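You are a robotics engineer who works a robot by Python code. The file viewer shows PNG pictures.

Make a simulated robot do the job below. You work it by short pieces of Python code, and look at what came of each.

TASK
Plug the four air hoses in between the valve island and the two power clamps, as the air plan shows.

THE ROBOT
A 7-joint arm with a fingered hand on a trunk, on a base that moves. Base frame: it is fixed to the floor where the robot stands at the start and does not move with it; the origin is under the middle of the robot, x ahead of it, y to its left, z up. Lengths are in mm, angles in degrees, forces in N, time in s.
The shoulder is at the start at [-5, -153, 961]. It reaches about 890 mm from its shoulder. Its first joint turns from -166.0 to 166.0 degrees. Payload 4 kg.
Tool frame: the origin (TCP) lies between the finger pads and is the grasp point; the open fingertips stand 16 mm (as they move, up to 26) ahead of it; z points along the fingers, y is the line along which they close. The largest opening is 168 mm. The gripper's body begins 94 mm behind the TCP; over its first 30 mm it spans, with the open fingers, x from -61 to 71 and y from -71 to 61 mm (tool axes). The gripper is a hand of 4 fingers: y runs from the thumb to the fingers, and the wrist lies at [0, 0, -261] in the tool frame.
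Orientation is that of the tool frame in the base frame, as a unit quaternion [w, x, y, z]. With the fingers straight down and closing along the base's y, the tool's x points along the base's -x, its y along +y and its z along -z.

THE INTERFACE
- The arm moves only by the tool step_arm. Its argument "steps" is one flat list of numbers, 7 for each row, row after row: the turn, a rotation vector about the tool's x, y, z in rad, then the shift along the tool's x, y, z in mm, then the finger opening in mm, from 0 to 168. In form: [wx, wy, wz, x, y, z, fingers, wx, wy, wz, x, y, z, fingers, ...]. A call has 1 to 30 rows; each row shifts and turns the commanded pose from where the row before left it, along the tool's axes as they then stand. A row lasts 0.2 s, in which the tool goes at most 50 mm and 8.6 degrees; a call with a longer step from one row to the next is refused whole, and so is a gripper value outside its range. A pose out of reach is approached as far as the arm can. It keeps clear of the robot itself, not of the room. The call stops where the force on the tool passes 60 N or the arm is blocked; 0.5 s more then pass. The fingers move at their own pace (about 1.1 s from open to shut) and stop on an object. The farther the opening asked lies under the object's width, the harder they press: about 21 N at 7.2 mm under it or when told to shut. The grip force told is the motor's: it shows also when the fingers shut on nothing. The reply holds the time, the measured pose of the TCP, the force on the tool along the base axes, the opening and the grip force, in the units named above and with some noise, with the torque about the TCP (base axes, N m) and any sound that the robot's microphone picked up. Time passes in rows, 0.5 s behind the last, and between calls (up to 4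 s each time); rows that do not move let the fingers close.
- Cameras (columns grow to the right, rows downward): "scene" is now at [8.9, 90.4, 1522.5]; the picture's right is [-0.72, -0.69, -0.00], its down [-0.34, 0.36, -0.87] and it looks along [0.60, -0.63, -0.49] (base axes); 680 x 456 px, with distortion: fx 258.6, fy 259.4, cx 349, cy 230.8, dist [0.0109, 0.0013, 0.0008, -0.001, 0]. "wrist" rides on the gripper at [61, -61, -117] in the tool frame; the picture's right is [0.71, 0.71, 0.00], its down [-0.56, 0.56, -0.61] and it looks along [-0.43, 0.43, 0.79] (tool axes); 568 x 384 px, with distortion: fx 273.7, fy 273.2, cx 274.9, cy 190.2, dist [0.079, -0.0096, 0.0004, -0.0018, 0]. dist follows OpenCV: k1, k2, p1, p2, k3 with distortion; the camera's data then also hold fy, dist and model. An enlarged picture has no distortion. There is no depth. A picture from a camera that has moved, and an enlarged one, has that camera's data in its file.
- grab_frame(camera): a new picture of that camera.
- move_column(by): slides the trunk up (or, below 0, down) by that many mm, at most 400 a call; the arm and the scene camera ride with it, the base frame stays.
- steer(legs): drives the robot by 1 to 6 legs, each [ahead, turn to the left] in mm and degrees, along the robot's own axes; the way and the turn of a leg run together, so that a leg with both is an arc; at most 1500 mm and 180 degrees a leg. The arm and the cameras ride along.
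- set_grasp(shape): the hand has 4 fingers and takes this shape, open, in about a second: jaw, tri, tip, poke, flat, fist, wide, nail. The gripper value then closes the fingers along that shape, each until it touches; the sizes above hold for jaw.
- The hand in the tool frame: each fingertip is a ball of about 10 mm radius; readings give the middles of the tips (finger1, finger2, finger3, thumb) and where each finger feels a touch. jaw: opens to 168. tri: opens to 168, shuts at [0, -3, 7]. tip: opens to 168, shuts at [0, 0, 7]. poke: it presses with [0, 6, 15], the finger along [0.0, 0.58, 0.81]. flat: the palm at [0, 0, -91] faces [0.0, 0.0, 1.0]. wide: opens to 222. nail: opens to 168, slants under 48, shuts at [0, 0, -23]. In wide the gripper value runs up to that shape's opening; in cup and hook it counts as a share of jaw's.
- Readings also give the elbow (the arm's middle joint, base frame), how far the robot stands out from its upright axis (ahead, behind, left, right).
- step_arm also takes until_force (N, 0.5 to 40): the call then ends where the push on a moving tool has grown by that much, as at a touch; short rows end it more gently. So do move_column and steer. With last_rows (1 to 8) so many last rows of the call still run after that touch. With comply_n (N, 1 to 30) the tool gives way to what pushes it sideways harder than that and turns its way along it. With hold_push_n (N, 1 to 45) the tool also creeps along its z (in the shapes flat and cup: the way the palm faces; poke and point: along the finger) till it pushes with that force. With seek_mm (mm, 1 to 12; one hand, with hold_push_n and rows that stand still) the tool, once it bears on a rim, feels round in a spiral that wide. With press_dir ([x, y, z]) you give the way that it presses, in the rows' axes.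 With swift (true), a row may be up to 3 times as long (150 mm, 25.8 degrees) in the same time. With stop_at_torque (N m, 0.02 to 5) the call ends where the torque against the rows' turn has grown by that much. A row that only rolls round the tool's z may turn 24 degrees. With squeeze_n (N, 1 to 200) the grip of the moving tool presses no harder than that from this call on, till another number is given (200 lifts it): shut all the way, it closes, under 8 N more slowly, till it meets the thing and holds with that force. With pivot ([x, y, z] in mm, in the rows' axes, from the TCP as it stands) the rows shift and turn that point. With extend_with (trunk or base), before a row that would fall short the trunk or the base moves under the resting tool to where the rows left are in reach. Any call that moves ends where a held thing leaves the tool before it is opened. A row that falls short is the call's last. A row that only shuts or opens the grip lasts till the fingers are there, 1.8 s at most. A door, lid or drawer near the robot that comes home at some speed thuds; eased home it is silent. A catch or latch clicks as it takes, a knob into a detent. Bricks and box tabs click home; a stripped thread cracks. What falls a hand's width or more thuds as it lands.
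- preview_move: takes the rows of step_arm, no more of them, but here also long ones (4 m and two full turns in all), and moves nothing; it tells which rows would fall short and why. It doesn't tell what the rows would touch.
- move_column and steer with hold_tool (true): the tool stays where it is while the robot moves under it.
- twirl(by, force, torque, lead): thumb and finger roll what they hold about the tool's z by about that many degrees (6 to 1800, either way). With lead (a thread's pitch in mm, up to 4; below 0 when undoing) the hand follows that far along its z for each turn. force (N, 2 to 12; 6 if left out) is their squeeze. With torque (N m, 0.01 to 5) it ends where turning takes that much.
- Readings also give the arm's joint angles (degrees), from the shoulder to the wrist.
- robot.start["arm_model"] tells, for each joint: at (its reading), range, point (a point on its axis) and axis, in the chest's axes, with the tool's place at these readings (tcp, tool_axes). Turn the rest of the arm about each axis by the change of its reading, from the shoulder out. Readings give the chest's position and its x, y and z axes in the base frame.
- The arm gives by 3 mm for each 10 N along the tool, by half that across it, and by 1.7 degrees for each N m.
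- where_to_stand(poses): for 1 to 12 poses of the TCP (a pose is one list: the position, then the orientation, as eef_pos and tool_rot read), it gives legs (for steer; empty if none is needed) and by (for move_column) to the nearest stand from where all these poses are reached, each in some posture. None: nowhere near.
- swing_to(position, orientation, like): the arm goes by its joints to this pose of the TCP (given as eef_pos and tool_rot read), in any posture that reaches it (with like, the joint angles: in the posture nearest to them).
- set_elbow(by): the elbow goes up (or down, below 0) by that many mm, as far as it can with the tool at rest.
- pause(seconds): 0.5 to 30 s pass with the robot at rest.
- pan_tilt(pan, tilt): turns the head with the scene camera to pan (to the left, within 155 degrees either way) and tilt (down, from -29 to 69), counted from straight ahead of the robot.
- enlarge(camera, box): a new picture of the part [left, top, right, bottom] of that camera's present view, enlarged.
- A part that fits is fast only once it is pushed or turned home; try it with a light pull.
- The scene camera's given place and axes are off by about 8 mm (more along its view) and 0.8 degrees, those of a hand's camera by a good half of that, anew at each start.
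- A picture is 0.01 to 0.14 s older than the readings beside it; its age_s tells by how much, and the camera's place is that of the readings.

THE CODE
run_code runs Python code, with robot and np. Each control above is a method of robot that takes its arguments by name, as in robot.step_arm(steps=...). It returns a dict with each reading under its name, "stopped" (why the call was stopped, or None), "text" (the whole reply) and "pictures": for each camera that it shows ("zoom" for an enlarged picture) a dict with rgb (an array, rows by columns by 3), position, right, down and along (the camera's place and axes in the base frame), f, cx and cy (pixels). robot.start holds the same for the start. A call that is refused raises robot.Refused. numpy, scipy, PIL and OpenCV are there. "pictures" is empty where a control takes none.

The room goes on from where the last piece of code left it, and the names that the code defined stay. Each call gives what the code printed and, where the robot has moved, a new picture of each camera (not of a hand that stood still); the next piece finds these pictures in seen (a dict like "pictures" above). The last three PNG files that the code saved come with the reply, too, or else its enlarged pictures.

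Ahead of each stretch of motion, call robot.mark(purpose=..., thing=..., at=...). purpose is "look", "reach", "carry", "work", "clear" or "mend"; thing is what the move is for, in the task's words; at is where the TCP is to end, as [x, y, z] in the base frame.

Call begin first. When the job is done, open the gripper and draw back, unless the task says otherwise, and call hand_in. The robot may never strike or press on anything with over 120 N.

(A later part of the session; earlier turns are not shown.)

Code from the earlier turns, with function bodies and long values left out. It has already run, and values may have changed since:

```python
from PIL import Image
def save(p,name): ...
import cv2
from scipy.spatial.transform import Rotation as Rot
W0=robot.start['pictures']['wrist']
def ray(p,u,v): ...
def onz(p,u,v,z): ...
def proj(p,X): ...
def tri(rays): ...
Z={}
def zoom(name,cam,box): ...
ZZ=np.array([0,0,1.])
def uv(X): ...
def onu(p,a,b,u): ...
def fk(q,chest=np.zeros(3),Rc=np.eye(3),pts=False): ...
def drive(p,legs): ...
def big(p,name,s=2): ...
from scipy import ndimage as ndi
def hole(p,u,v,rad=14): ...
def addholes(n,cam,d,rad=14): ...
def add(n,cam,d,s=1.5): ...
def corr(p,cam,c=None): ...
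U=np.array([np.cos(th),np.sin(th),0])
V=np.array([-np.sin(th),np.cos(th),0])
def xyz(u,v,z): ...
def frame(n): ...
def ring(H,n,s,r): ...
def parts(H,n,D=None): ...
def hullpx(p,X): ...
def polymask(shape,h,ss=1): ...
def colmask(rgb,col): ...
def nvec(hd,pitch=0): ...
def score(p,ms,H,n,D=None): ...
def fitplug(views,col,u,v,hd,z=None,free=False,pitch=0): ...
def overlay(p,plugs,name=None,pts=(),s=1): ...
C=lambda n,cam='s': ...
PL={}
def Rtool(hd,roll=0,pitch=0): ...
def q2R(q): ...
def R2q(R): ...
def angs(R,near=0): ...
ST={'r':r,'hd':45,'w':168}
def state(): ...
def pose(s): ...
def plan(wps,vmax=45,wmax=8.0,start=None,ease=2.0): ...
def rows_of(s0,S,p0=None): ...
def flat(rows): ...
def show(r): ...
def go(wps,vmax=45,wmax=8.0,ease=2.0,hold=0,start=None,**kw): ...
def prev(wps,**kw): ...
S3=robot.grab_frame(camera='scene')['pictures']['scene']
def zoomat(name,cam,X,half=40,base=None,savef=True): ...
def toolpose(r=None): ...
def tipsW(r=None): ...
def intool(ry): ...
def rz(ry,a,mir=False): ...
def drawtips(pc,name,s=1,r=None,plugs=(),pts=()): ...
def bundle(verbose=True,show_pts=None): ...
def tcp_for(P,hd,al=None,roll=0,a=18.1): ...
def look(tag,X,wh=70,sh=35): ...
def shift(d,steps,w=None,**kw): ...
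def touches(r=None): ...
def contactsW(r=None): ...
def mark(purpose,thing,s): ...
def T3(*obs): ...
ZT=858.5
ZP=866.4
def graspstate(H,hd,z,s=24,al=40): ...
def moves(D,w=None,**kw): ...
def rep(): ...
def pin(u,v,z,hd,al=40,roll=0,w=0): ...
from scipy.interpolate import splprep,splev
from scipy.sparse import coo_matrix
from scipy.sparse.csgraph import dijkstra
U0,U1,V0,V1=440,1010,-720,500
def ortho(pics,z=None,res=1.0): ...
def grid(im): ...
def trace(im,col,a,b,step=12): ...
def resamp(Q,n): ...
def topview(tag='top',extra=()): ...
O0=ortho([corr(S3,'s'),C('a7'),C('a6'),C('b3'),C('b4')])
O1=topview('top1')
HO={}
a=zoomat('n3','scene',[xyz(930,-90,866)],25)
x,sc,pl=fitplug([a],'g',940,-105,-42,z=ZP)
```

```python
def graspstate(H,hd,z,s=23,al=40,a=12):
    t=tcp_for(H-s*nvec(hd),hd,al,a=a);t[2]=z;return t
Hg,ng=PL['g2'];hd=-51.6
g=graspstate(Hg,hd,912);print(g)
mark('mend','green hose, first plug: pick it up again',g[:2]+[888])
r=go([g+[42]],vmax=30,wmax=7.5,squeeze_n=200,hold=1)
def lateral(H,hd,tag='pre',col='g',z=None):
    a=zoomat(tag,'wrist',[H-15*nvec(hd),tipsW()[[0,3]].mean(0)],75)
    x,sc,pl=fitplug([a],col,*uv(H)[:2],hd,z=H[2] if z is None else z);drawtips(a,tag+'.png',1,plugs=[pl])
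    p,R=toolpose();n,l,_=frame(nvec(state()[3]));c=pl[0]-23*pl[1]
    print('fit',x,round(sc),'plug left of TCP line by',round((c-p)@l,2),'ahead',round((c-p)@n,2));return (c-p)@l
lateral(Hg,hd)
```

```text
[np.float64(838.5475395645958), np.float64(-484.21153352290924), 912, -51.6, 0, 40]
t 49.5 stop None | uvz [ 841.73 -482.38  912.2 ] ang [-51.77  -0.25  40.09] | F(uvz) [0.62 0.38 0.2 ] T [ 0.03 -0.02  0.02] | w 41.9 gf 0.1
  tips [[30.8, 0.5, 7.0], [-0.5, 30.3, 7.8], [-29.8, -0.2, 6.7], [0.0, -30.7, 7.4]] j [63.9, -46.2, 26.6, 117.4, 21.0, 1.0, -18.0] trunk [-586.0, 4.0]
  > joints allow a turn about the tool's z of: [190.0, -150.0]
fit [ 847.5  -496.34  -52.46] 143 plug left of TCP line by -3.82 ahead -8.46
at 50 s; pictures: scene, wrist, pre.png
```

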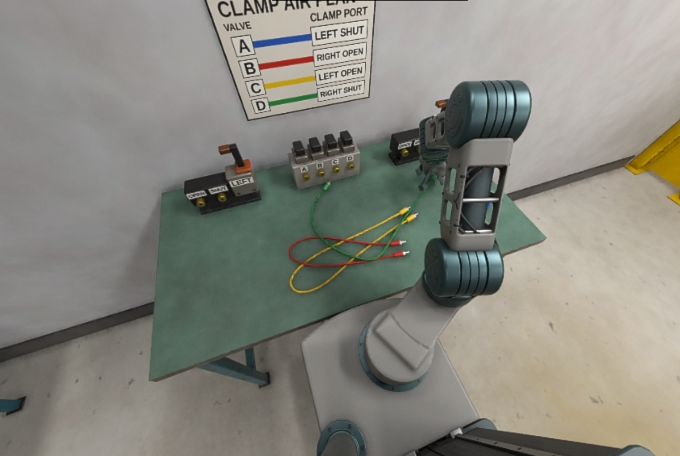

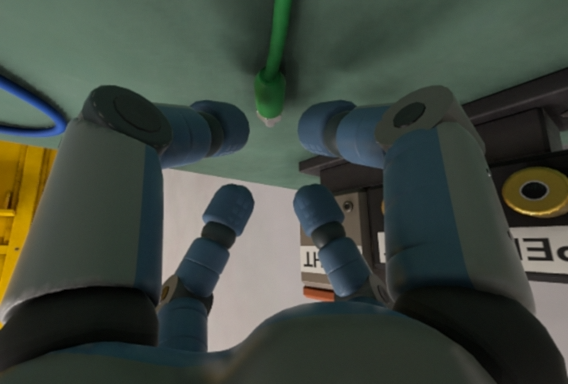

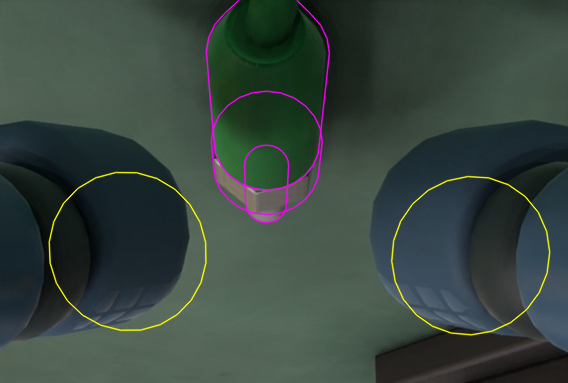

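```python
def refresh():
    r=robot.grab_frame(camera='wrist');ST['r']=r;return r
r=refresh();print(state());d=lateral(Hg,hd)
CMD=state().copy()
def go(wps,vmax=45,wmax=8.0,ease=2.0,hold=0,**kw):
    global CMD
    s0,S=plan(wps,vmax,wmax,start=CMD,ease=ease);return run(list(S)+[S[-1]]*hold,**kw)
def run(S,**kw):
    """S: list of absolute states, one per row"""
    global CMD
    S=[np.array(s,float) for s in S]
    while S:
        part,S=S[:30],S[30:]
        r=robot.step_arm(steps=flat(rows_of(CMD,part)),**kw);ST['w']=part[-1][6];ST['hd']=part[-1][3];show(r)
        if r['stopped'] or 'hold_push_n' in kw or 'comply_n' in kw: CMD=state().copy();break
        CMD=part[-1].copy()
    return r
def rel(du=0,dv=0,dz=0,w=None,base=None):
    s=(CMD if base is None else np.array(base,float)).copy();s[:3]+=[du,dv,dz]
    if w is not None: s[6]=w
    return s
def down_and_shut(g,zc=888.0):
    g=np.array(list(g[:6])+[CMD[6]]);z0=CMD[2];S=[]
    for f_,z in zip([.5,1,1,1,1],[z0-0.27*(z0-889.5),z0-0.6*(z0-889.5),z0-0.85*(z0-889.5),889.5,889.5]):
        s=CMD+(g-CMD)*f_;s[2]=z;S.append(s)
    for z in [888.7,zc]+[zc]*8:
        s=g.copy();s[2]=z;s[6]=0;S.append(s)
    return run(S)
g=np.array(graspstate(xyz(848.8,-497.6,ZP),-52,888));print(g)
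r=down_and_shut(g);rep();zoom('p1','wrist',[215,95,335,180]);
```

```text
Traceback (most recent call last):
  File "code43", line 4, in <module>
    r=refresh();print(state());d=lateral(Hg,hd)
                      ~~~~~^^
  File "code14", line 17, in state
    r=ST['r'];return np.r_[uv(r['eef_pos']),angs(q2R(r['tool_rot']),ST['hd']),ST['w']]
                              ~^^^^^^^^^^^
KeyError: 'eef_pos'
at 50 s; pictures: none, as the robot has not moved
```

```python
ST['r']=r0=None
def camR(p): return np.stack([p['right'],p['down'],p['along']],1)
_R0=q2R(robot.start['tool_rot']);_p0=np.array(robot.start['eef_pos'])
CT_R=_R0.T@camR(W0);CT_p=_R0.T@(W0['position']-_p0);print(CT_p,CT_R)
def tool_from(p):
    R=camR(p)@CT_R.T;R=Rot.from_matrix(R).as_matrix();return p['position']-R@CT_p,R
LAST=dict(fingertips=[[30.8,0.5,7.0],[-0.5,30.3,7.8],[-29.8,-0.2,6.7],[0.0,-30.7,7.4]])
def refresh():
    w=robot.grab_frame(camera='wrist')['pictures']['wrist'];p,R=tool_from(w)
    r=dict(ST['r'] or LAST);r['eef_pos']=list(p);r['tool_rot']=R2q(R);ST['r']=r;return w
for i in range(3): refresh();print(state())
d=lateral(Hg,hd)
CMD=state().copy()
def go(wps,vmax=45,wmax=8.0,ease=2.0,hold=0,**kw):
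    s0,S=plan(wps,vmax,wmax,start=CMD,ease=ease);return run(list(S)+[S[-1]]*hold,**kw)
def run(S,**kw):
    """S: list of absolute states, one per row"""
    global CMD
    S=[np.array(s,float) for s in S]
    while S:
        part,S=S[:30],S[30:]
        r=robot.step_arm(steps=flat(rows_of(CMD,part)),**kw);ST['w']=part[-1][6];ST['hd']=part[-1][3];show(r)
        if r['stopped'] or 'hold_push_n' in kw or 'comply_n' in kw: CMD=state().copy();break
        CMD=part[-1].copy()
    return r
def rel(du=0,dv=0,dz=0,w=None,base=None):
    s=(CMD if base is None else np.array(base,float)).copy();s[:3]+=[du,dv,dz]
    if w is not None: s[6]=w
    return s
def down_and_shut(g,zc=888.0):
    g=np.array(list(g[:6])+[CMD[6]]);z0=CMD[2];S=[];zt=zc+1.5
    for f_,z in zip([.6,1,1,1,1],[z0-0.27*(z0-zt),z0-0.6*(z0-zt),z0-0.85*(z0-zt),zt,zt]):
        s=CMD+(g-CMD)*f_;s[2]=z;S.append(s)
    for z in [zc+.7,zc]+[zc]*8:
        s=g.copy();s[2]=z;s[6]=0;S.append(s)
    return run(S)
g=np.array(graspstate(xyz(848.8,-497.6,ZP),-52,888));print(g)
r=down_and_shut(g);rep();zoom('p1','wrist',[215,95,335,180]);
```

```text
[  60.9  -59.8 -116.8] [[ 0.71 -0.56 -0.44]
 [ 0.71  0.56  0.44]
 [-0.   -0.62  0.79]]
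[ 839.56 -483.08  911.87  -51.73   -0.22   39.91   42.  ]
[ 839.56 -483.08  911.87  -51.73   -0.22   39.91   42.  ]
[ 839.56 -483.08  911.87  -51.73   -0.22   39.91   42.  ]
fit [ 847.5  -496.35  -52.42] 127 plug left of TCP line by -1.71 ahead -7.67
[ 837.81 -483.53  888.    -52.      0.     40.  ]
t 52.9 stop None | uvz [ 837.88 -484.25  889.4 ] ang [-52.46  -0.48  39.97] | F(uvz) [0.51 0.03 1.8 ] T [0.05 0.01 0.  ] | w 4.3 gf 9.3
  tips [[20.5, 0.4, 5.3], [-0.1, 8.1, 6.1], [-10.8, 0.3, 7.5], [0.6, -8.9, 7.5]] j [63.7, -45.7, 30.3, 117.8, 21.2, -2.8, -16.2] trunk [-586.0, 4.0]
  > mean force: [-0.15, 0.22, 1.29]
  > touch: [[18.4, -5.5, 12.5], -, -, -]
  > joints allow a turn about the tool's z of: [190.0, -150.0]
  tipsW [array([ 845.02, -469.22,  876.3 ]), array([ 847.48, -487.38,  888.49]), array([ 838.67, -497.36,  888.65]), array([ 833.09, -487.55,  879.3 ])]
  touchW [array([ 842.16, -474.69,  869.02]), None, None, None]
at 53 s; pictures: scene, wrist, pre.png, p1.png
```

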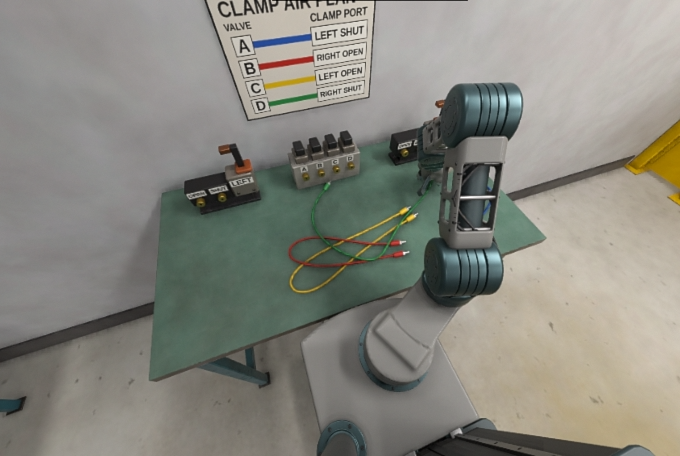

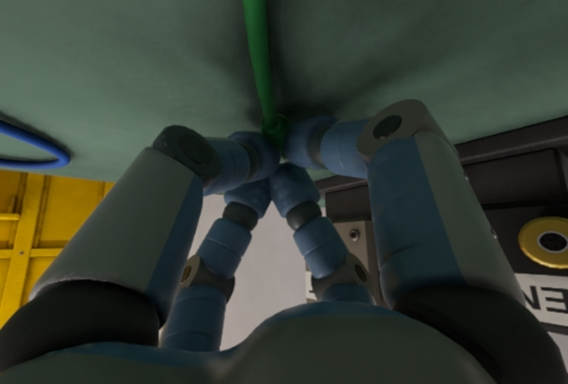

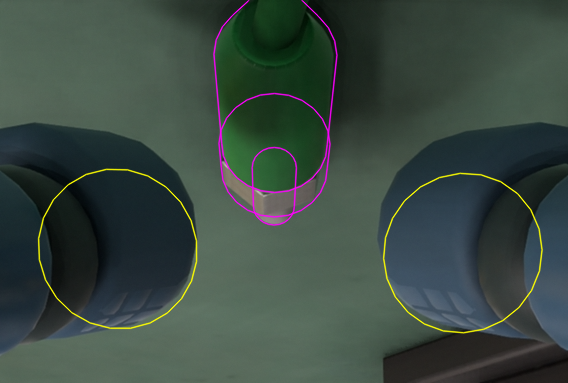

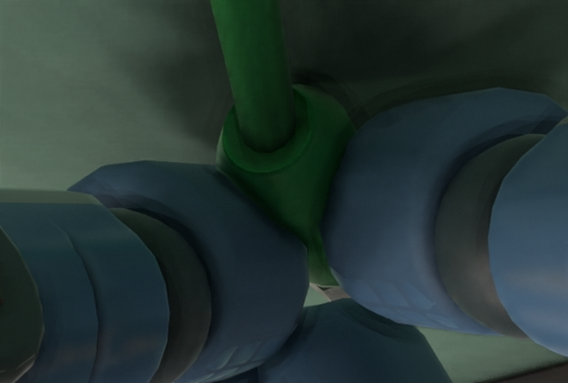

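```python
mark('mend','green hose, first plug: grip with four fingers',[835,-480,878])
r=run([rel(dz=3,w=42),rel(dz=10,w=42)])
r=go([[836,-481,915,-50,0,0,44]],vmax=30,wmax=7.5)
refresh();print(state())
a=zoomat('pre','wrist',[xyz(840,-486,ZP)],60)
x,sc,pl=fitplug([a],'g',850,-497,-45,z=ZP);print(x,sc);drawtips(a,'pre.png',1,plugs=[pl])
```

```text
t 53.9 stop None | uvz [ 838.17 -484.17  898.9 ] ang [-52.17  -0.16  40.13] | F(uvz) [-0.06 -0.53  0.2 ] T [ 0.   -0.01 -0.02] | w 41.0 gf 0.0
  tips [[30.4, -0.1, 4.9], [-0.5, 30.3, 5.4], [-30.1, 0.2, 7.3], [0.0, -30.3, 7.2]] j [63.7, -45.7, 28.6, 118.0, 21.1, -1.3, -16.9] trunk [-586.0, 4.0]
  > joints allow a turn about the tool's z of: [190.0, -150.0]
t 55.7 stop None | uvz [ 837.24 -482.25  916.3 ] ang [-50.26   0.45   0.08] | F(uvz) [-0.12  0.07  0.  ] T [ 0.02  0.03 -0.01] | w 44.1 gf 0.0
  tips [[30.9, -0.4, 5.5], [0.0, 31.0, 7.6], [-30.7, 0.5, 7.6], [-0.9, -32.3, 6.7]] j [55.5, -21.5, 44.1, 70.6, 0.9, 65.3, -29.4] trunk [-586.0, 4.0]
  > joints allow a turn about the tool's z of: [210.0, -150.0]
[ 835.88 -481.61  915.61  -50.23    0.38    0.07   44.  ]
[ 850.91 -495.54  -50.05] 159.73330328265223
at 56 s; pictures: scene, wrist, pre.png
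```

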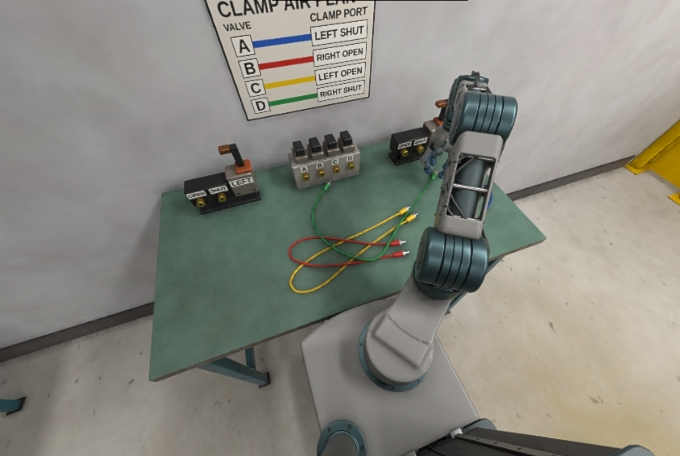

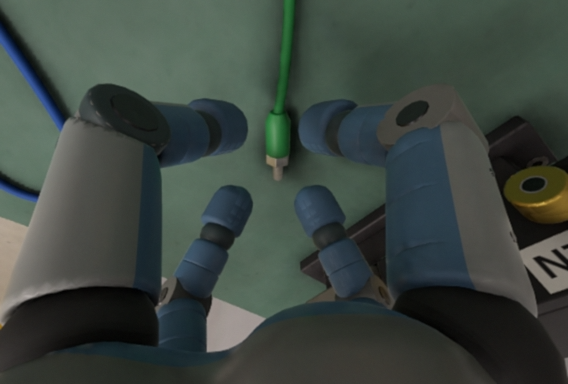

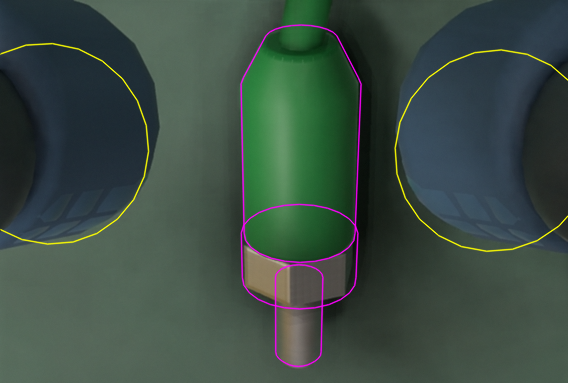

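```python
Hg=pl[0];hd=x[2];c=uv(Hg-24*nvec(hd));print(c)
r=go([[c[0],c[1],884,hd,0,0,44]],vmax=14,ease=1.5)
r=run([rel(dz=-1.5*(i+1)) for i in range(9)],until_force=3);rep()
zoom('pre','wrist',[205,90,345,220]);
```

```text
[ 835.5  -477.15  866.4 ]
t 56.9 stop None | uvz [ 836.14 -476.64  884.1 ] ang [-50.36   0.32   0.17] | F(uvz) [-0.66  0.13 -0.4 ] T [-0.03  0.   -0.05] | w 44.1 gf 0.0
  tips [[30.9, -0.4, 5.5], [0.0, 31.0, 7.6], [-30.7, 0.5, 7.6], [-0.9, -32.3, 6.7]] j [55.6, -22.0, 46.4, 73.3, 0.8, 60.3, -28.8] trunk [-586.0, 4.0]
  > joints allow a turn about the tool's z of: [210.0, -150.0]
t 59.0 stop stopped in row 8: the force on the tool changed by as much as was asked; the commanded pose now lies on the row's line, as far along as the tool got | uvz [ 836.63 -478.47  877.6 ] ang [-50.36   0.32   0.17] | F(uvz) [0.55 0.25 0.4 ] T [0.02 0.04 0.  ] | w 44.2 gf 0.0
  tips [[30.9, -0.4, 5.5], [0.7, 31.0, 5.9], [-30.7, 0.5, 7.6], [0.7, -30.3, 7.3]] j [55.5, -21.8, 47.1, 73.3, 0.8, 59.5, -29.0] trunk [-585.0, 5.0]
  > touch: [-, -, -, [5.1, -32.9, 18.3]]
  > joints allow a turn about the tool's z of: [210.0, -150.0]
  > stopped in row 8: the force on the tool changed by as much as was asked; the commanded pose now lies on the row's line, as far along as the tool got
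  tipsW [array([ 839.11, -447.7 ,  871.91]), array([ 867.55, -480.71,  871.64]), array([ 834.25, -509.13,  870.19]), array([ 806.51, -474.99,  870.35])]
  touchW [None, None, None, array([ 804.31, -470.43,  859.33])]
at 59 s; pictures: scene, wrist, pre.png
```

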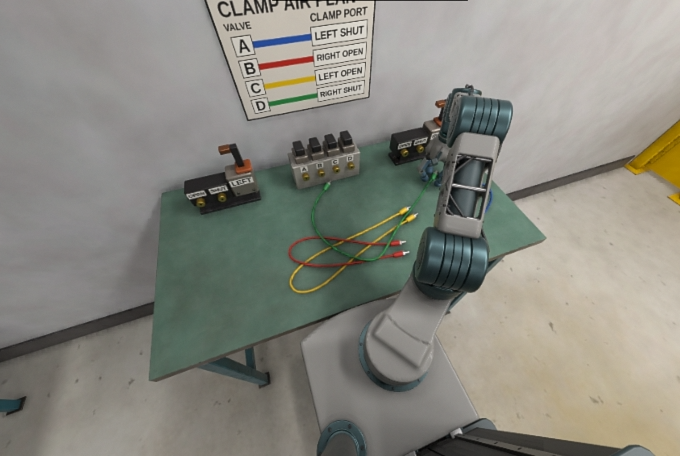

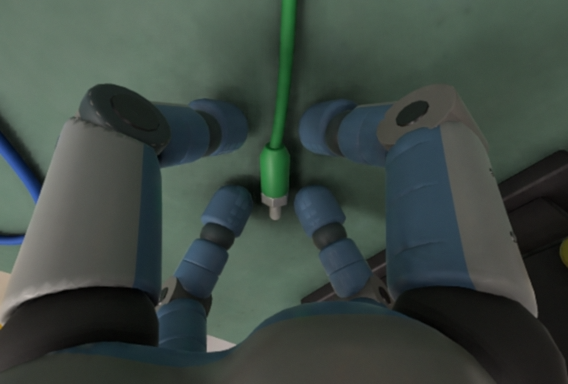

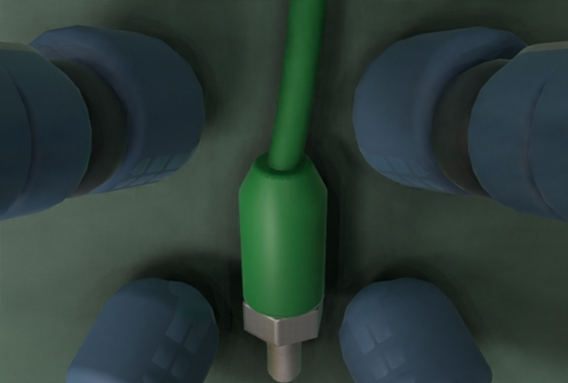

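```python
r=run([rel(dz=-0.7,w=0)]+[rel(dz=-1.2,w=0)]*8,squeeze_n=12);rep()
zoom('p1','wrist',[205,100,345,230]);
```

```text
t 61.7 stop None | uvz [ 837.28 -477.06  877.1 ] ang [-50.36   0.3    0.29] | F(uvz) [0.11 1.89 2.7 ] T [-0.01 -0.01 -0.03] | w 20.5 gf 11.5
  tips [[17.5, 0.2, 5.6], [0.3, 20.1, 6.8], [-18.4, 0.0, 6.1], [-0.7, -16.3, 6.3]] j [55.6, -22.0, 46.9, 73.7, 0.7, 59.1, -28.8] trunk [-585.0, 5.0]
  > mean force: [-0.56, 1.24, 2.78]
  > touch: [[11.7, -1.5, 8.2], [-5.7, 16.6, 7.7], [-14.7, 4.7, 6.7], [1.9, -8.9, 6.4]]
  > joints allow a turn about the tool's z of: [210.0, -150.0]
  tipsW [array([ 839.11, -459.69,  871.37]), array([ 857.32, -478.68,  870.3 ]), array([ 835.56, -495.42,  871.13]), array([ 820.98, -476.28,  870.81])]
  touchW [array([ 836.88, -465.33,  868.82]), array([ 853.27, -484.34,  869.44]), array([ 840.59, -492.18,  870.51]), array([ 828.6 , -474.38,  870.69])]
at 62 s; pictures: scene, wrist, p1.png
```

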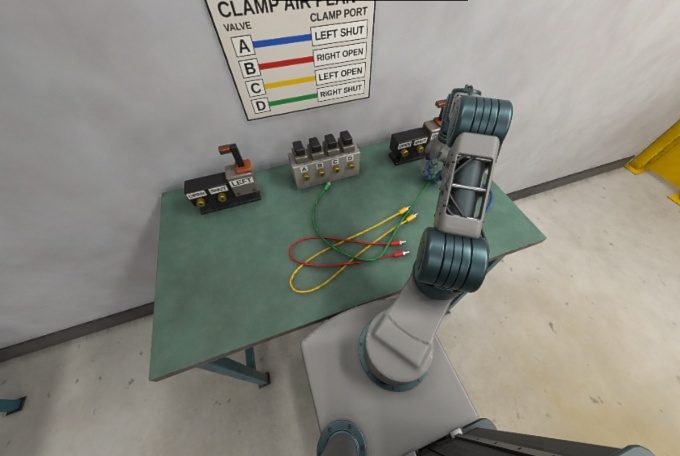

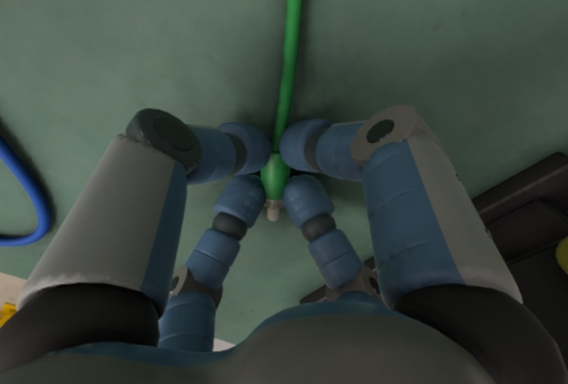

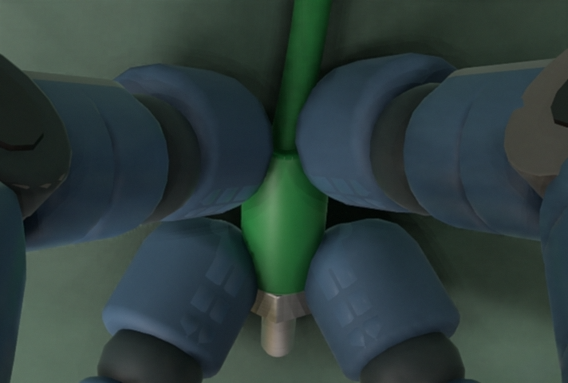

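```python
mark('carry','green hose, first plug: off the red and yellow hoses',[790,35,878])
r=run([rel(dz=z) for z in (3,7,12,16,16)]);rep()
zoom('p2','wrist',[205,100,345,230]);
```

```text
t 62.8 stop None | uvz [ 836.83 -479.97  892.7 ] ang [-50.36   0.3    0.29] | F(uvz) [-0.58 -0.16 -0.6 ] T [-0.    0.01  0.  ] | w 20.7 gf 11.7
  tips [[17.5, 0.2, 5.6], [0.3, 20.1, 6.8], [-18.4, 0.0, 6.1], [-0.5, -15.2, 4.5]] j [55.3, -21.5, 45.6, 72.8, 0.8, 61.4, -29.0] trunk [-585.0, 5.0]
  > touch: [[11.6, -2.1, 8.2], [-4.1, 16.0, 8.4], [-14.0, 5.2, 7.2], [2.4, -9.2, 7.0]]
  > joints allow a turn about the tool's z of: [210.0, -150.0]
  tipsW [array([ 838.66, -462.61,  886.97]), array([ 856.86, -481.6 ,  885.9 ]), array([ 835.11, -498.34,  886.73]), array([ 821.65, -479.09,  888.21])]
  touchW [array([ 835.81, -468.29,  884.42]), array([ 852.37, -485.61,  884.33]), array([ 840.69, -494.45,  885.6 ]), array([ 827.89, -476.78,  885.68])]
at 63 s; pictures: scene, wrist, p2.png
```

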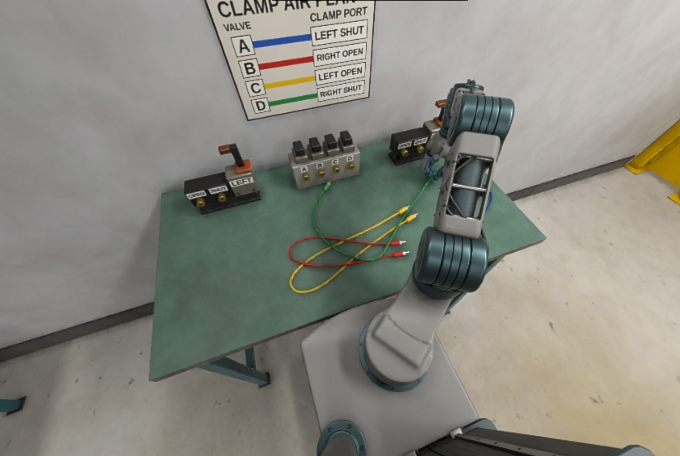

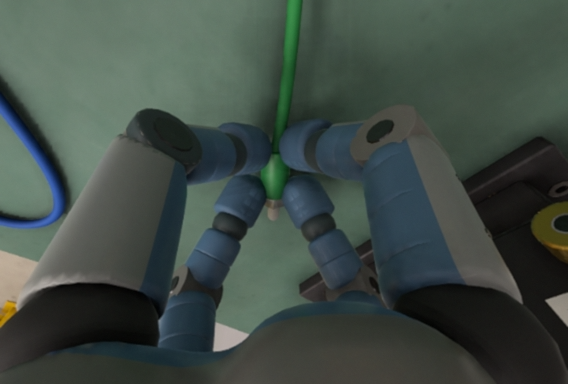

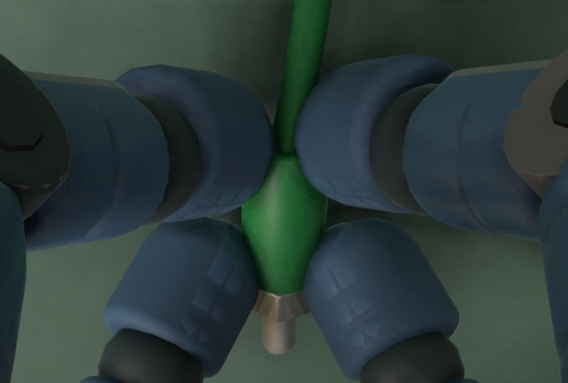

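```python
w=refresh();zoom('q0','wrist',[150,230,400,340]);big(Z['q0'],'q0.png')
a=C('p2','w');p,R=tool_from(Z['p2'])
x,sc,pl=fitplug([a],'g',852,-497,-50,z=882,free=True);print(x,sc)
print('H in tool',R.T@(pl[0]-p),'n',R.T@pl[1]);overlay(a,[pl],'p2.png',s=2)
zoom('q1','scene',[400,125,480,200]);
```

```text
[1216.02 -908.67  -50.31  241.26   33.13] 531.596679833279
H in tool [-388.46  418.81  652.1 ] n [-0.6   0.59 -0.54]
at 63 s; pictures: q0.png, p2.png, q1.png
```

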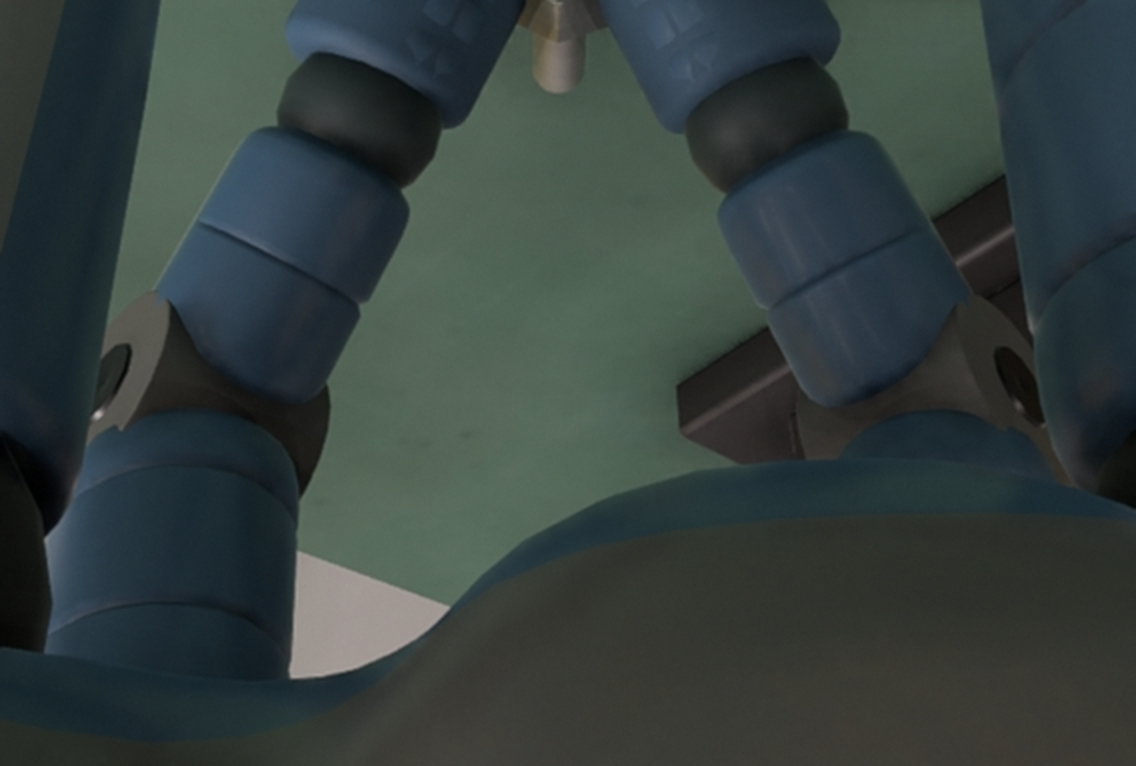

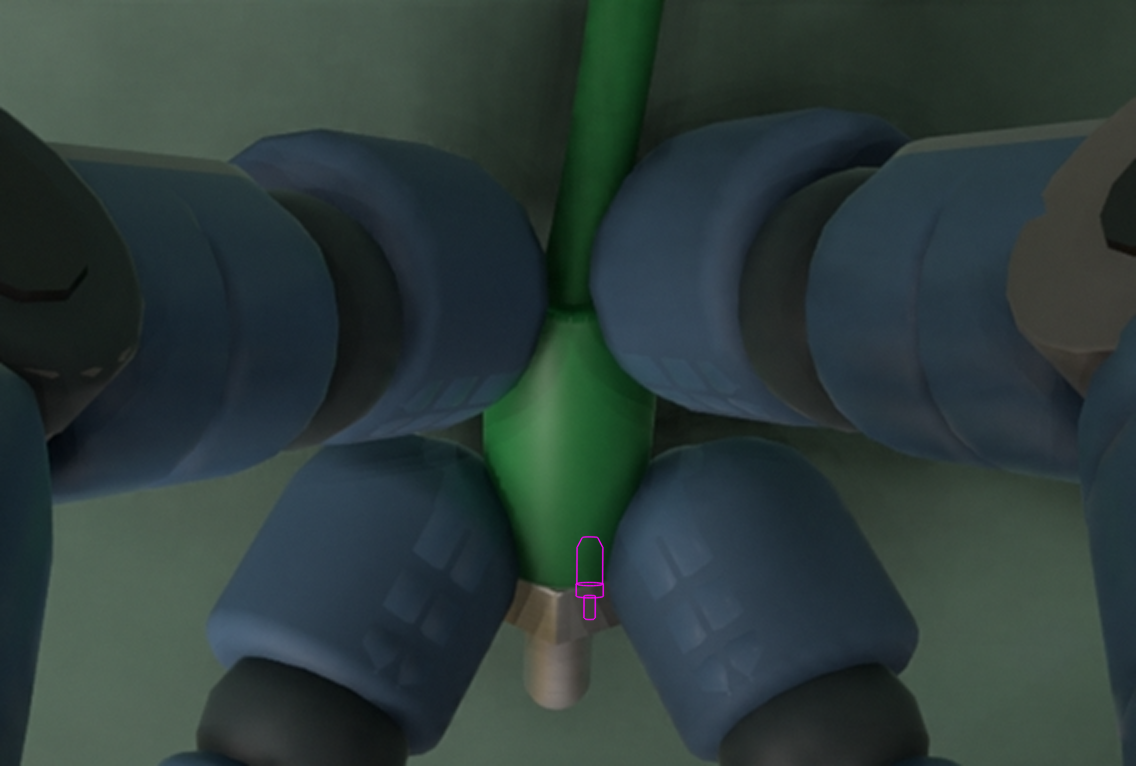

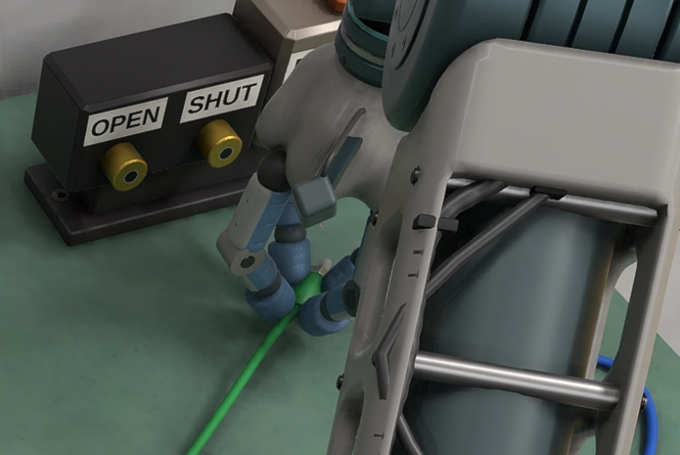

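```python
def rtool(pc,pz,u,v):
    p,R=tool_from(pz);o,d=ray(pc,u,v);return R.T@(o-p),R.T@d
def onax(ry,i,val): return ry[0]+ry[1]*(val-ry[0][i])/ry[1][i]
print('f2 knuckle',onax(rtool(C('q0','w'),Z['q0'],1018/2,384/2),0,10.7))
print('f3 knuckle',onax(rtool(C('q0','w'),Z['q0'],108/2,382/2),1,-10.7))
for z in (9,10,11,12): print('tip',z,onax(rtool(C('p2','w'),Z['p2'],556/2,692/2),2,z))
p,R=tool_from(Z['p2']);o,d=ray(C('q1'),326,264)
X,e=tri([rtool(C('p2','w'),Z['p2'],556/2,692/2),(R.T@(o-p),R.T@d)]);print('tip stereo',X,e)
# clearance model: port frame (fwd, left, up), origin at the port mouth
def sdbox(P,lo,hi,ch=3):
    lo=np.array(lo)+ch;hi=np.array(hi)-ch;q=np.maximum(lo-P,P-hi);return np.linalg.norm(np.maximum(q,0),axis=1)+np.minimum(q.max(1),0)-ch
BOX={'SHUT':[([18,-38,-12],[70,95,45]),([15,-110,-20],[75,-37.5,64])],'OPEN':[([18,-103,-12],[70,30,45]),([15,-175,-20],[75,-102.5,64])],
     'ISL':[([22,-200,-60],[90,200,40]),([34,-200,40],[90,200,64]),([35,-200,64],[90,200,94])]}
def clear(kind,s,al,roll,rk=56,rt=19.5,rad=12.5,plugpitch=0):
    out=[]
    for sg in (1,-1):
        k=np.array([rk*.707,sg*rk*.707,51]);t=np.array([rt*.707,sg*rt*.707,0]);b=np.array([32,sg*32,112])
        P=np.vstack([t+(k-t)*f for f in np.linspace(0,1,15)]+[k+(b-k)*f for f in np.linspace(0,1,15)])
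        P=P+[13,0,4]
        a=np.radians(al);P=P@np.array([[np.cos(a),0,-np.sin(a)],[0,1,0],[np.sin(a),0,np.cos(a)]]).T-[13+s,0,0]
        a=np.radians(roll);P=P@np.array([[1,0,0],[0,np.cos(a),np.sin(a)],[0,-np.sin(a),np.cos(a)]]).T
        out.append(min(sdbox(P,*bx).min() for bx in BOX[kind])-rad)
    return np.round(out,1)
for kind in BOX:
    for s in (24,27):
        for al in (0,4,8):
            print(kind,s,al,[(ro,clear(kind,s,al,ro)) for ro in ((0,8,14,20) if kind=='SHUT' else (0,-10,10))])
```

```text
f2 knuckle [ 10.7   55.23 -40.31]
f3 knuckle [-53.97 -10.7  -40.38]
tip 9 [-25.64  25.23   9.  ]
tip 10 [-26.31  25.91  10.  ]
tip 11 [-26.99  26.6   11.  ]
tip 12 [-27.67  27.28  12.  ]
tip stereo [-30.54  30.89  17.36] [0.6541333851384808, 0.6541333851384666]
SHUT 24 0 [(0, array([ -4.8, -12.9])), (8, array([-7.4, -6.2])), (14, array([-9.8, -1.8])), (20, array([-10.1,  -0.9]))]
SHUT 24 4 [(0, array([-0.4, -9.1])), (8, array([-2.5, -3.8])), (14, array([-4.8,  2.1])), (20, array([-6.1,  2.7]))]
SHUT 24 8 [(0, array([ 3.8, -4.9])), (8, array([2. , 0.1])), (14, array([0.2, 5.7])), (20, array([-1.7,  6.3]))]
SHUT 27 0 [(0, array([ -2.1, -10. ])), (8, array([-4.6, -5. ])), (14, array([-6.9,  0.9])), (20, array([-7.1,  1.8]))]
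SHUT 27 4 [(0, array([ 2.4, -6.1])), (8, array([ 0.1, -2. ])), (14, array([-2.1,  4. ])), (20, array([-3.1,  5.6]))]
SHUT 27 8 [(0, array([ 6.6, -1.9])), (8, array([4.8, 2.2])), (14, array([3.1, 7.9])), (20, array([1.3, 9.1]))]
OPEN 24 0 [(0, array([-2.3, -4.8])), (-10, array([-2.3, -8. ])), (10, array([ 1.8, -2.3]))]
OPEN 24 4 [(0, array([ 1.1, -0.4])), (-10, array([ 1.5, -3.3])), (10, array([4.4, 1.5]))]
OPEN 24 8 [(0, array([4.5, 3.8])), (-10, array([5.3, 1.5])), (10, array([7.1, 5.3]))]
OPEN 27 0 [(0, array([ 0.3, -2.1])), (-10, array([ 0.2, -5.6])), (10, array([4.2, 0.2]))]
OPEN 27 4 [(0, array([3.8, 2.4])), (-10, array([ 4.3, -0.5])), (10, array([6.9, 4.3]))]
OPEN 27 8 [(0, array([7.4, 6.6])), (-10, array([8.2, 4.3])), (10, array([9.8, 8.2]))]
ISL 24 0 [(0, array([1., 1.])), (-10, array([ 3.3, -2.2])), (10, array([-2.2,  3.3]))]
ISL 24 4 [(0, array([5.3, 5.3])), (-10, array([7. , 2.5])), (10, array([2.5, 7. ]))]
ISL 24 8 [(0, array([9.2, 9.2])), (-10, array([10.7,  7. ])), (10, array([ 7. , 10.7]))]
ISL 27 0 [(0, array([3.8, 3.8])), (-10, array([6. , 0.4])), (10, array([0.4, 6. ]))]
ISL 27 4 [(0, array([8., 8.])), (-10, array([9.9, 5.2])), (10, array([5.2, 9.9]))]
ISL 27 8 [(0, array([12., 12.])), (-10, array([13.5,  9.8])), (10, array([ 9.8, 13.5]))]
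at 63 s; pictures: none, as the robot has not moved
```

```python
r=go([[835,-470,925,-52,0,0,0],[828,-330,975,-68,0,0,0],[820,-170,970,-85,0,0,0]],vmax=30,wmax=6);rep()
O=topview()
```

```text
t 66.1 stop None | uvz [ 819.94 -171.32  970.5 ] ang [-85.1   -0.05  -0.15] | F(uvz) [0.65 0.28 0.1 ] T [-0.02 -0.01 -0.02] | w 20.7 gf 11.7
  tips [[18.6, -0.3, 5.3], [0.3, 20.1, 6.8], [-18.4, 0.0, 6.1], [-0.5, -15.2, 4.5]] j [36.8, -36.6, 10.4, 111.4, -0.3, 58.2, 40.3] trunk [-585.0, 5.0]
  > touch: [[11.9, -1.4, 8.2], [-3.7, 16.0, 7.4], [-13.8, 5.5, 6.8], [1.7, -9.4, 7.6]]
  > joints allow a turn about the tool's z of: [140.0, -220.0]
  tipsW [array([ 831.69, -156.88,  965.25]), array([ 835.51, -184.01,  963.67]), array([ 808.09, -185.38,  964.35]), array([ 807.99, -161.9 ,  966.02])]
  touchW [array([ 826.54, -161.29,  962.33]), array([ 829.8 , -184.43,  963.07]), array([ 815.26, -185.4 ,  963.66]), array([ 813.85, -163.94,  962.92])]
at 66 s; pictures: scene, wrist, top.png
```

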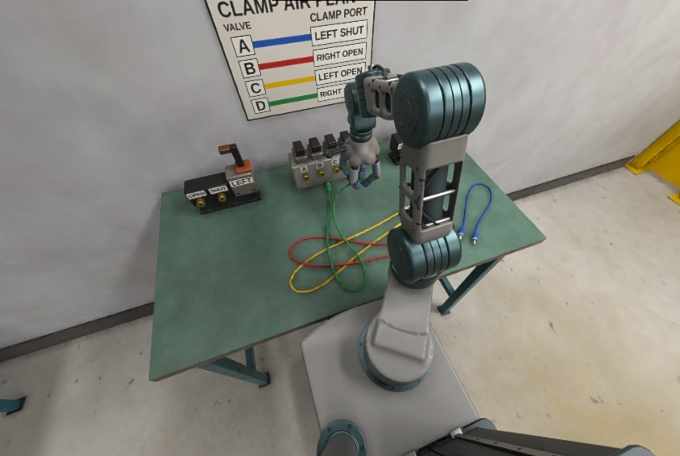

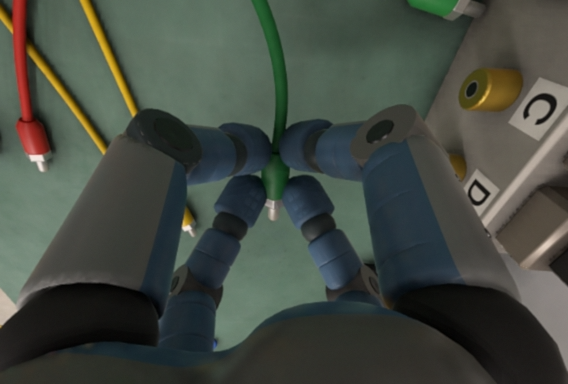

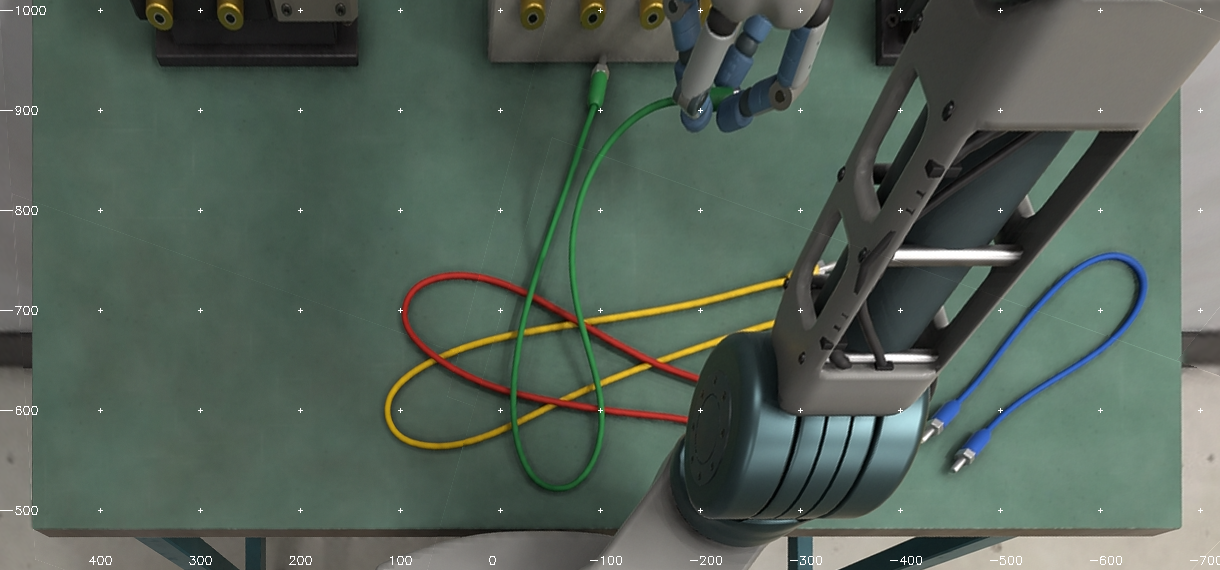

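```python
mark('mend','green hose: set the plug down, to clear the hose off the others',[832,-140,878])
r=go([[828,-148,915,-45,0,0,0],[832,-140,878.5,-28,0,0,0]],vmax=25,wmax=7.5)
r=run([rel(w=44),rel(dz=4,w=44)])
r=go([[822,-136,925,-28,0,0,44],[700,-110,965,-35,0,0,44],[590,-100,950,-45,0,0,44]],vmax=40)
O=topview()
```

```text
t 68.4 stop None | uvz [ 831.21 -140.93  879.3 ] ang [-27.95  -0.23  -0.23] | F(uvz) [ 0.5  -0.69  0.  ] T [ 0.03 -0.03  0.02] | w 20.7 gf 12.1
  tips [[18.6, -0.3, 5.3], [0.3, 20.1, 6.8], [-18.4, 0.0, 6.1], [-0.5, -15.2, 4.5]] j [39.0, -44.4, 24.2, 112.9, -0.3, 43.0, -11.3] trunk [-585.0, 5.0]
  > touch: [[11.4, -2.0, 7.9], [-4.7, 16.2, 7.5], [-13.7, 4.8, 6.1], [1.5, -8.9, 7.1]]
  > joints allow a turn about the tool's z of: [200.0, -160.0]
t 69.8 stop None | uvz [ 830.39 -139.81  882.3 ] ang [-28.12  -0.12  -0.11] | F(uvz) [ 0.39 -0.31  0.  ] T [ 0.02 -0.08  0.  ] | w 42.9 gf 0.0
  tips [[32.4, -0.6, 7.3], [-0.6, 31.9, 7.2], [-31.8, 0.7, 7.6], [-0.1, -32.2, 7.1]] j [39.0, -44.4, 23.6, 113.0, -0.3, 43.5, -11.0] trunk [-585.0, 5.0]
  > joints allow a turn about the tool's z of: [200.0, -160.0]
t 72.1 stop None | uvz [ 591.52 -101.72  950.6 ] ang [-44.69  -0.26   0.2 ] | F(uvz) [-0.49  0.28  1.  ] T [-0.03 -0.01  0.  ] | w 42.9 gf 0.1
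  tips [[32.4, -0.6, 7.3], [-0.8, 30.9, 5.8], [-31.8, 0.7, 7.6], [-0.1, -32.2, 7.1]] j [56.7, -92.0, -20.4, 148.0, 0.4, 52.1, 34.8] trunk [-585.0, 5.0]
  > joints allow a turn about the tool's z of: [140.0, -200.0]
at 72 s; pictures: scene, wrist, top.png
```

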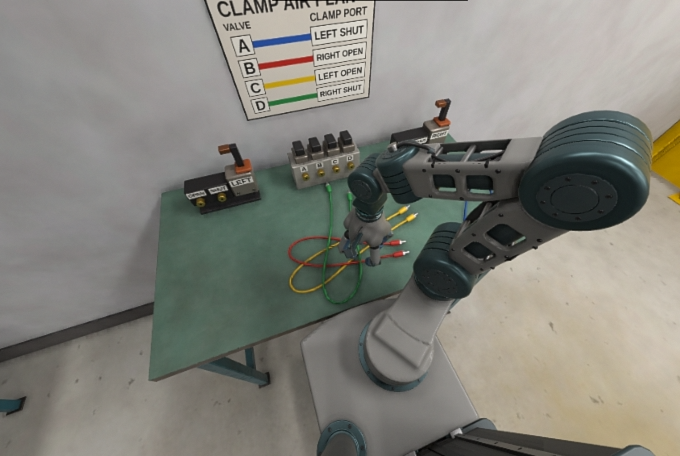

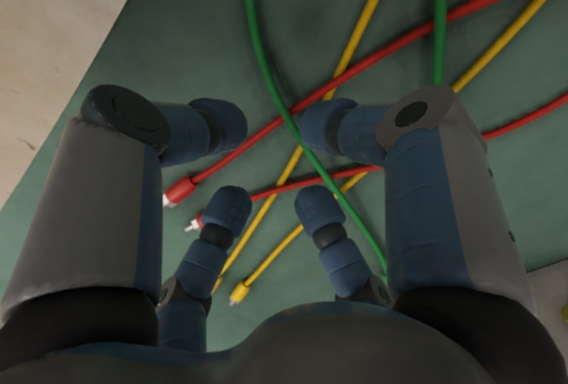

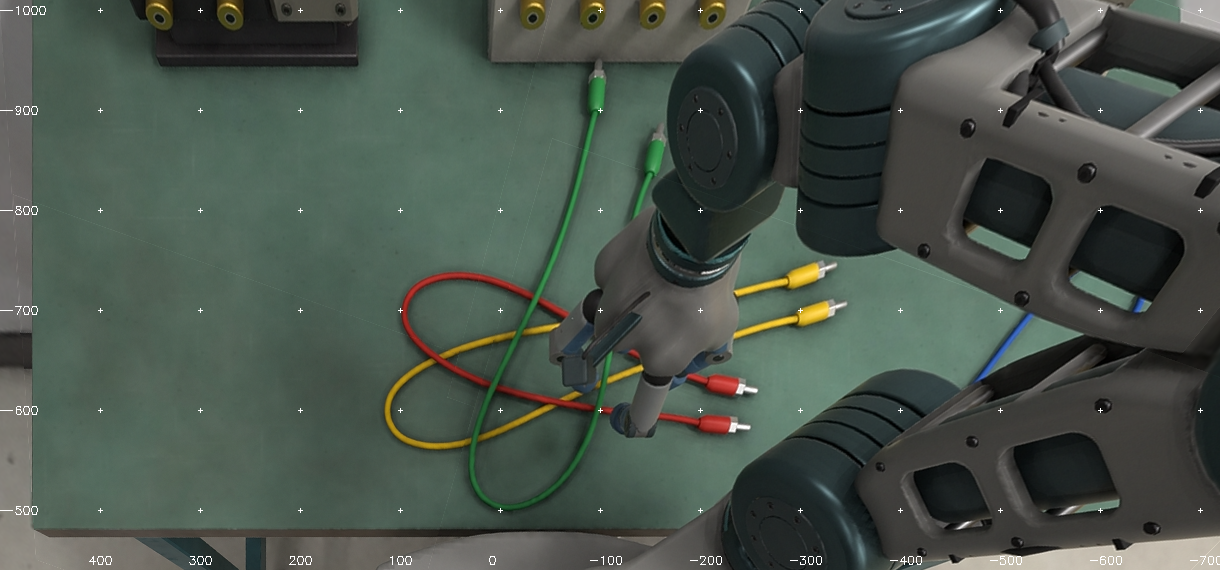

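```python
Q=trace(O,'g',(600,17),[(540,29),(502,-8),(560,-80)]);P,L=resamp(Q,18);print(P.round(0).tolist())
def prev(wps,**kw):
    s0,S=plan(wps,start=CMD,**kw);rows=rows_of(s0,S);print(len(rows),'rows')
    if len(rows)>30:
        k=int(np.ceil(len(rows)/30));S=S[::-1][::k][::-1];rows=rows_of(s0,S)
    print(robot.preview_move(steps=flat(rows))['text'].split('fingertips')[0])
prev([[560,-20,940,-62,0,0,36],[526,25,905,-72,0,0,34],[526,25,877,-72,0,0,34],[560,120,930,-75,0,0,0],[660,440,880,-85,0,0,0]])
```

```text
[[599.0, 18.0], [588.0, 21.0], [576.0, 25.0], [565.0, 28.0], [553.0, 30.0], [541.0, 30.0], [529.0, 27.0], [519.0, 22.0], [510.0, 14.0], [505.0, 3.0], [503.0, -9.0], [504.0, -21.0], [507.0, -32.0], [513.0, -42.0], [521.0, -52.0], [530.0, -60.0], [539.0, -67.0], [549.0, -74.0], [558.0, -81.0]]
16 rows
would fall short: row 5 (row 5: the arm would meet the robot's body; short by 24.0 mm and 1.0 degrees; another posture of the arm reaches the last pose; with extend_with the robot looks for a place from which the rows are in reach)
at 72 s; pictures: scene, wrist
```

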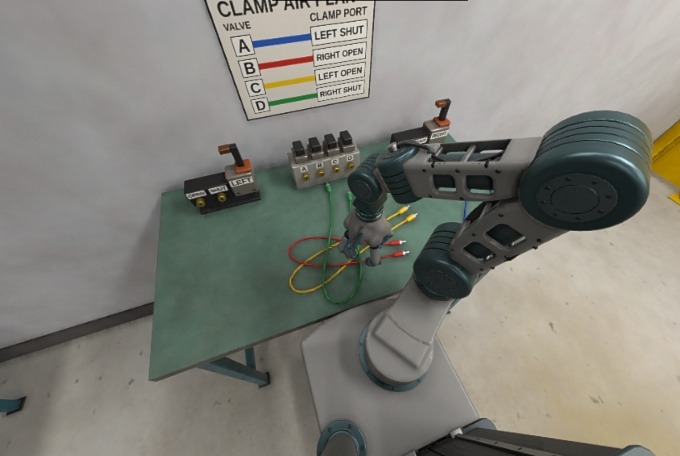

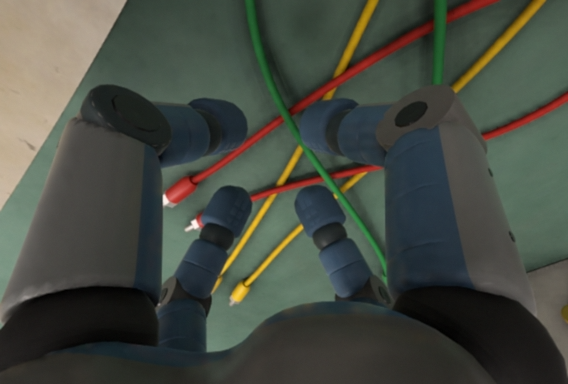

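```python
for u,v,hd in [(535,29,-80),(545,30,-88),(555,30,-90),(565,28,-95),(598,18,-105),(545,30,2),(545,30,92),(549,-74,-35),(560,-82,-30)]:
    print(u,v,hd,end=': ');prev([[(590+u)/2,(v-100)/2,940,(hd-45)/2,0,0,36],[u,v,905,hd,0,0,30],[u,v,877,hd,0,0,30]])
```

```text
535 29 -80: 7 rows
every row is in reach

545 30 -88: 8 rows
every row is in reach

555 30 -90: 8 rows
every row is in reach

565 28 -95: 9 rows
every row is in reach

598 18 -105: 10 rows
every row is in reach

545 30 2: 8 rows
every row is in reach

545 30 92: 20 rows
every row is in reach

549 -74 -35: 4 rows
every row is in reach

560 -82 -30: 5 rows
every row is in reach
at 72 s; pictures: scene, wrist
```

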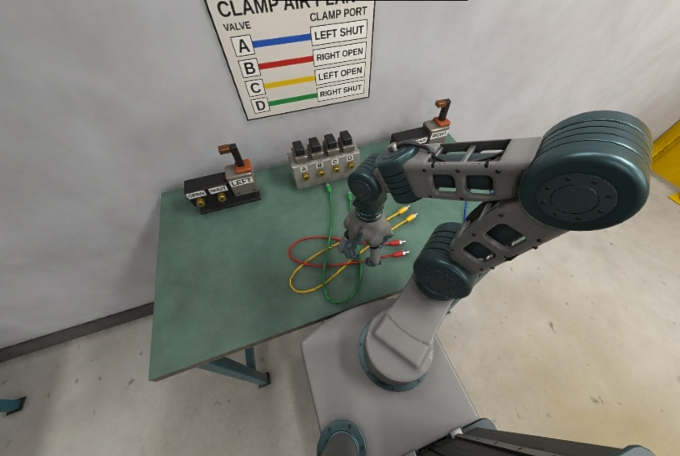

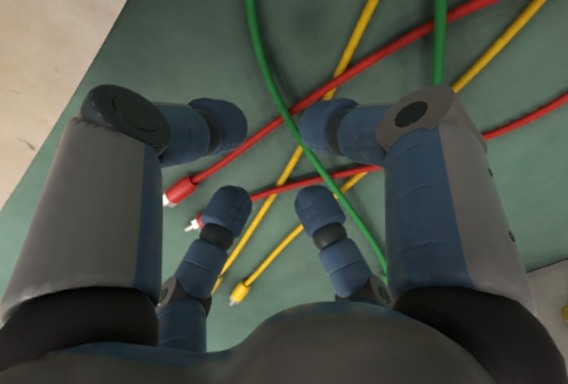

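```python
mark('mend','green hose: take it by its loop',[535,29,877])
r=go([[560,-25,935,-64,0,0,36],[535,29,898,-82,0,0,30]],vmax=35)
w=refresh();print(state());big(w,'w.png')
a=zoomat('h2','wrist',[xyz(535,29,ZT+6)],90)
T=[toolpose()[0]*[1,1,0]+[0,0,ZT+6]];overlay(a,[],'h2.png',pts=T+[T[0]+nvec(CMD[3]+90)*s for s in (-15,15)],s=2);
```

```text
t 74.0 stop None | uvz [533.02  28.75 897.6 ] ang [-81.83  -0.11  -0.31] | F(uvz) [-0.45  0.5  -0.7 ] T [0.02 0.01 0.03] | w 30.2 gf 0.1
  tips [[24.8, 0.7, 6.5], [0.2, 25.1, 6.6], [-25.5, 0.3, 6.7], [0.0, -25.2, 6.8]] j [59.6, -126.0, 5.2, 135.9, 0.1, 38.8, 103.5] trunk [-585.0, 5.0]
  > joints allow a turn about the tool's z of: [40.0, -20.0]
[533.42  30.99 896.76 -81.95  -0.12  -0.3   30.  ]
at 74 s; pictures: scene, wrist, w.png, h2.png
```

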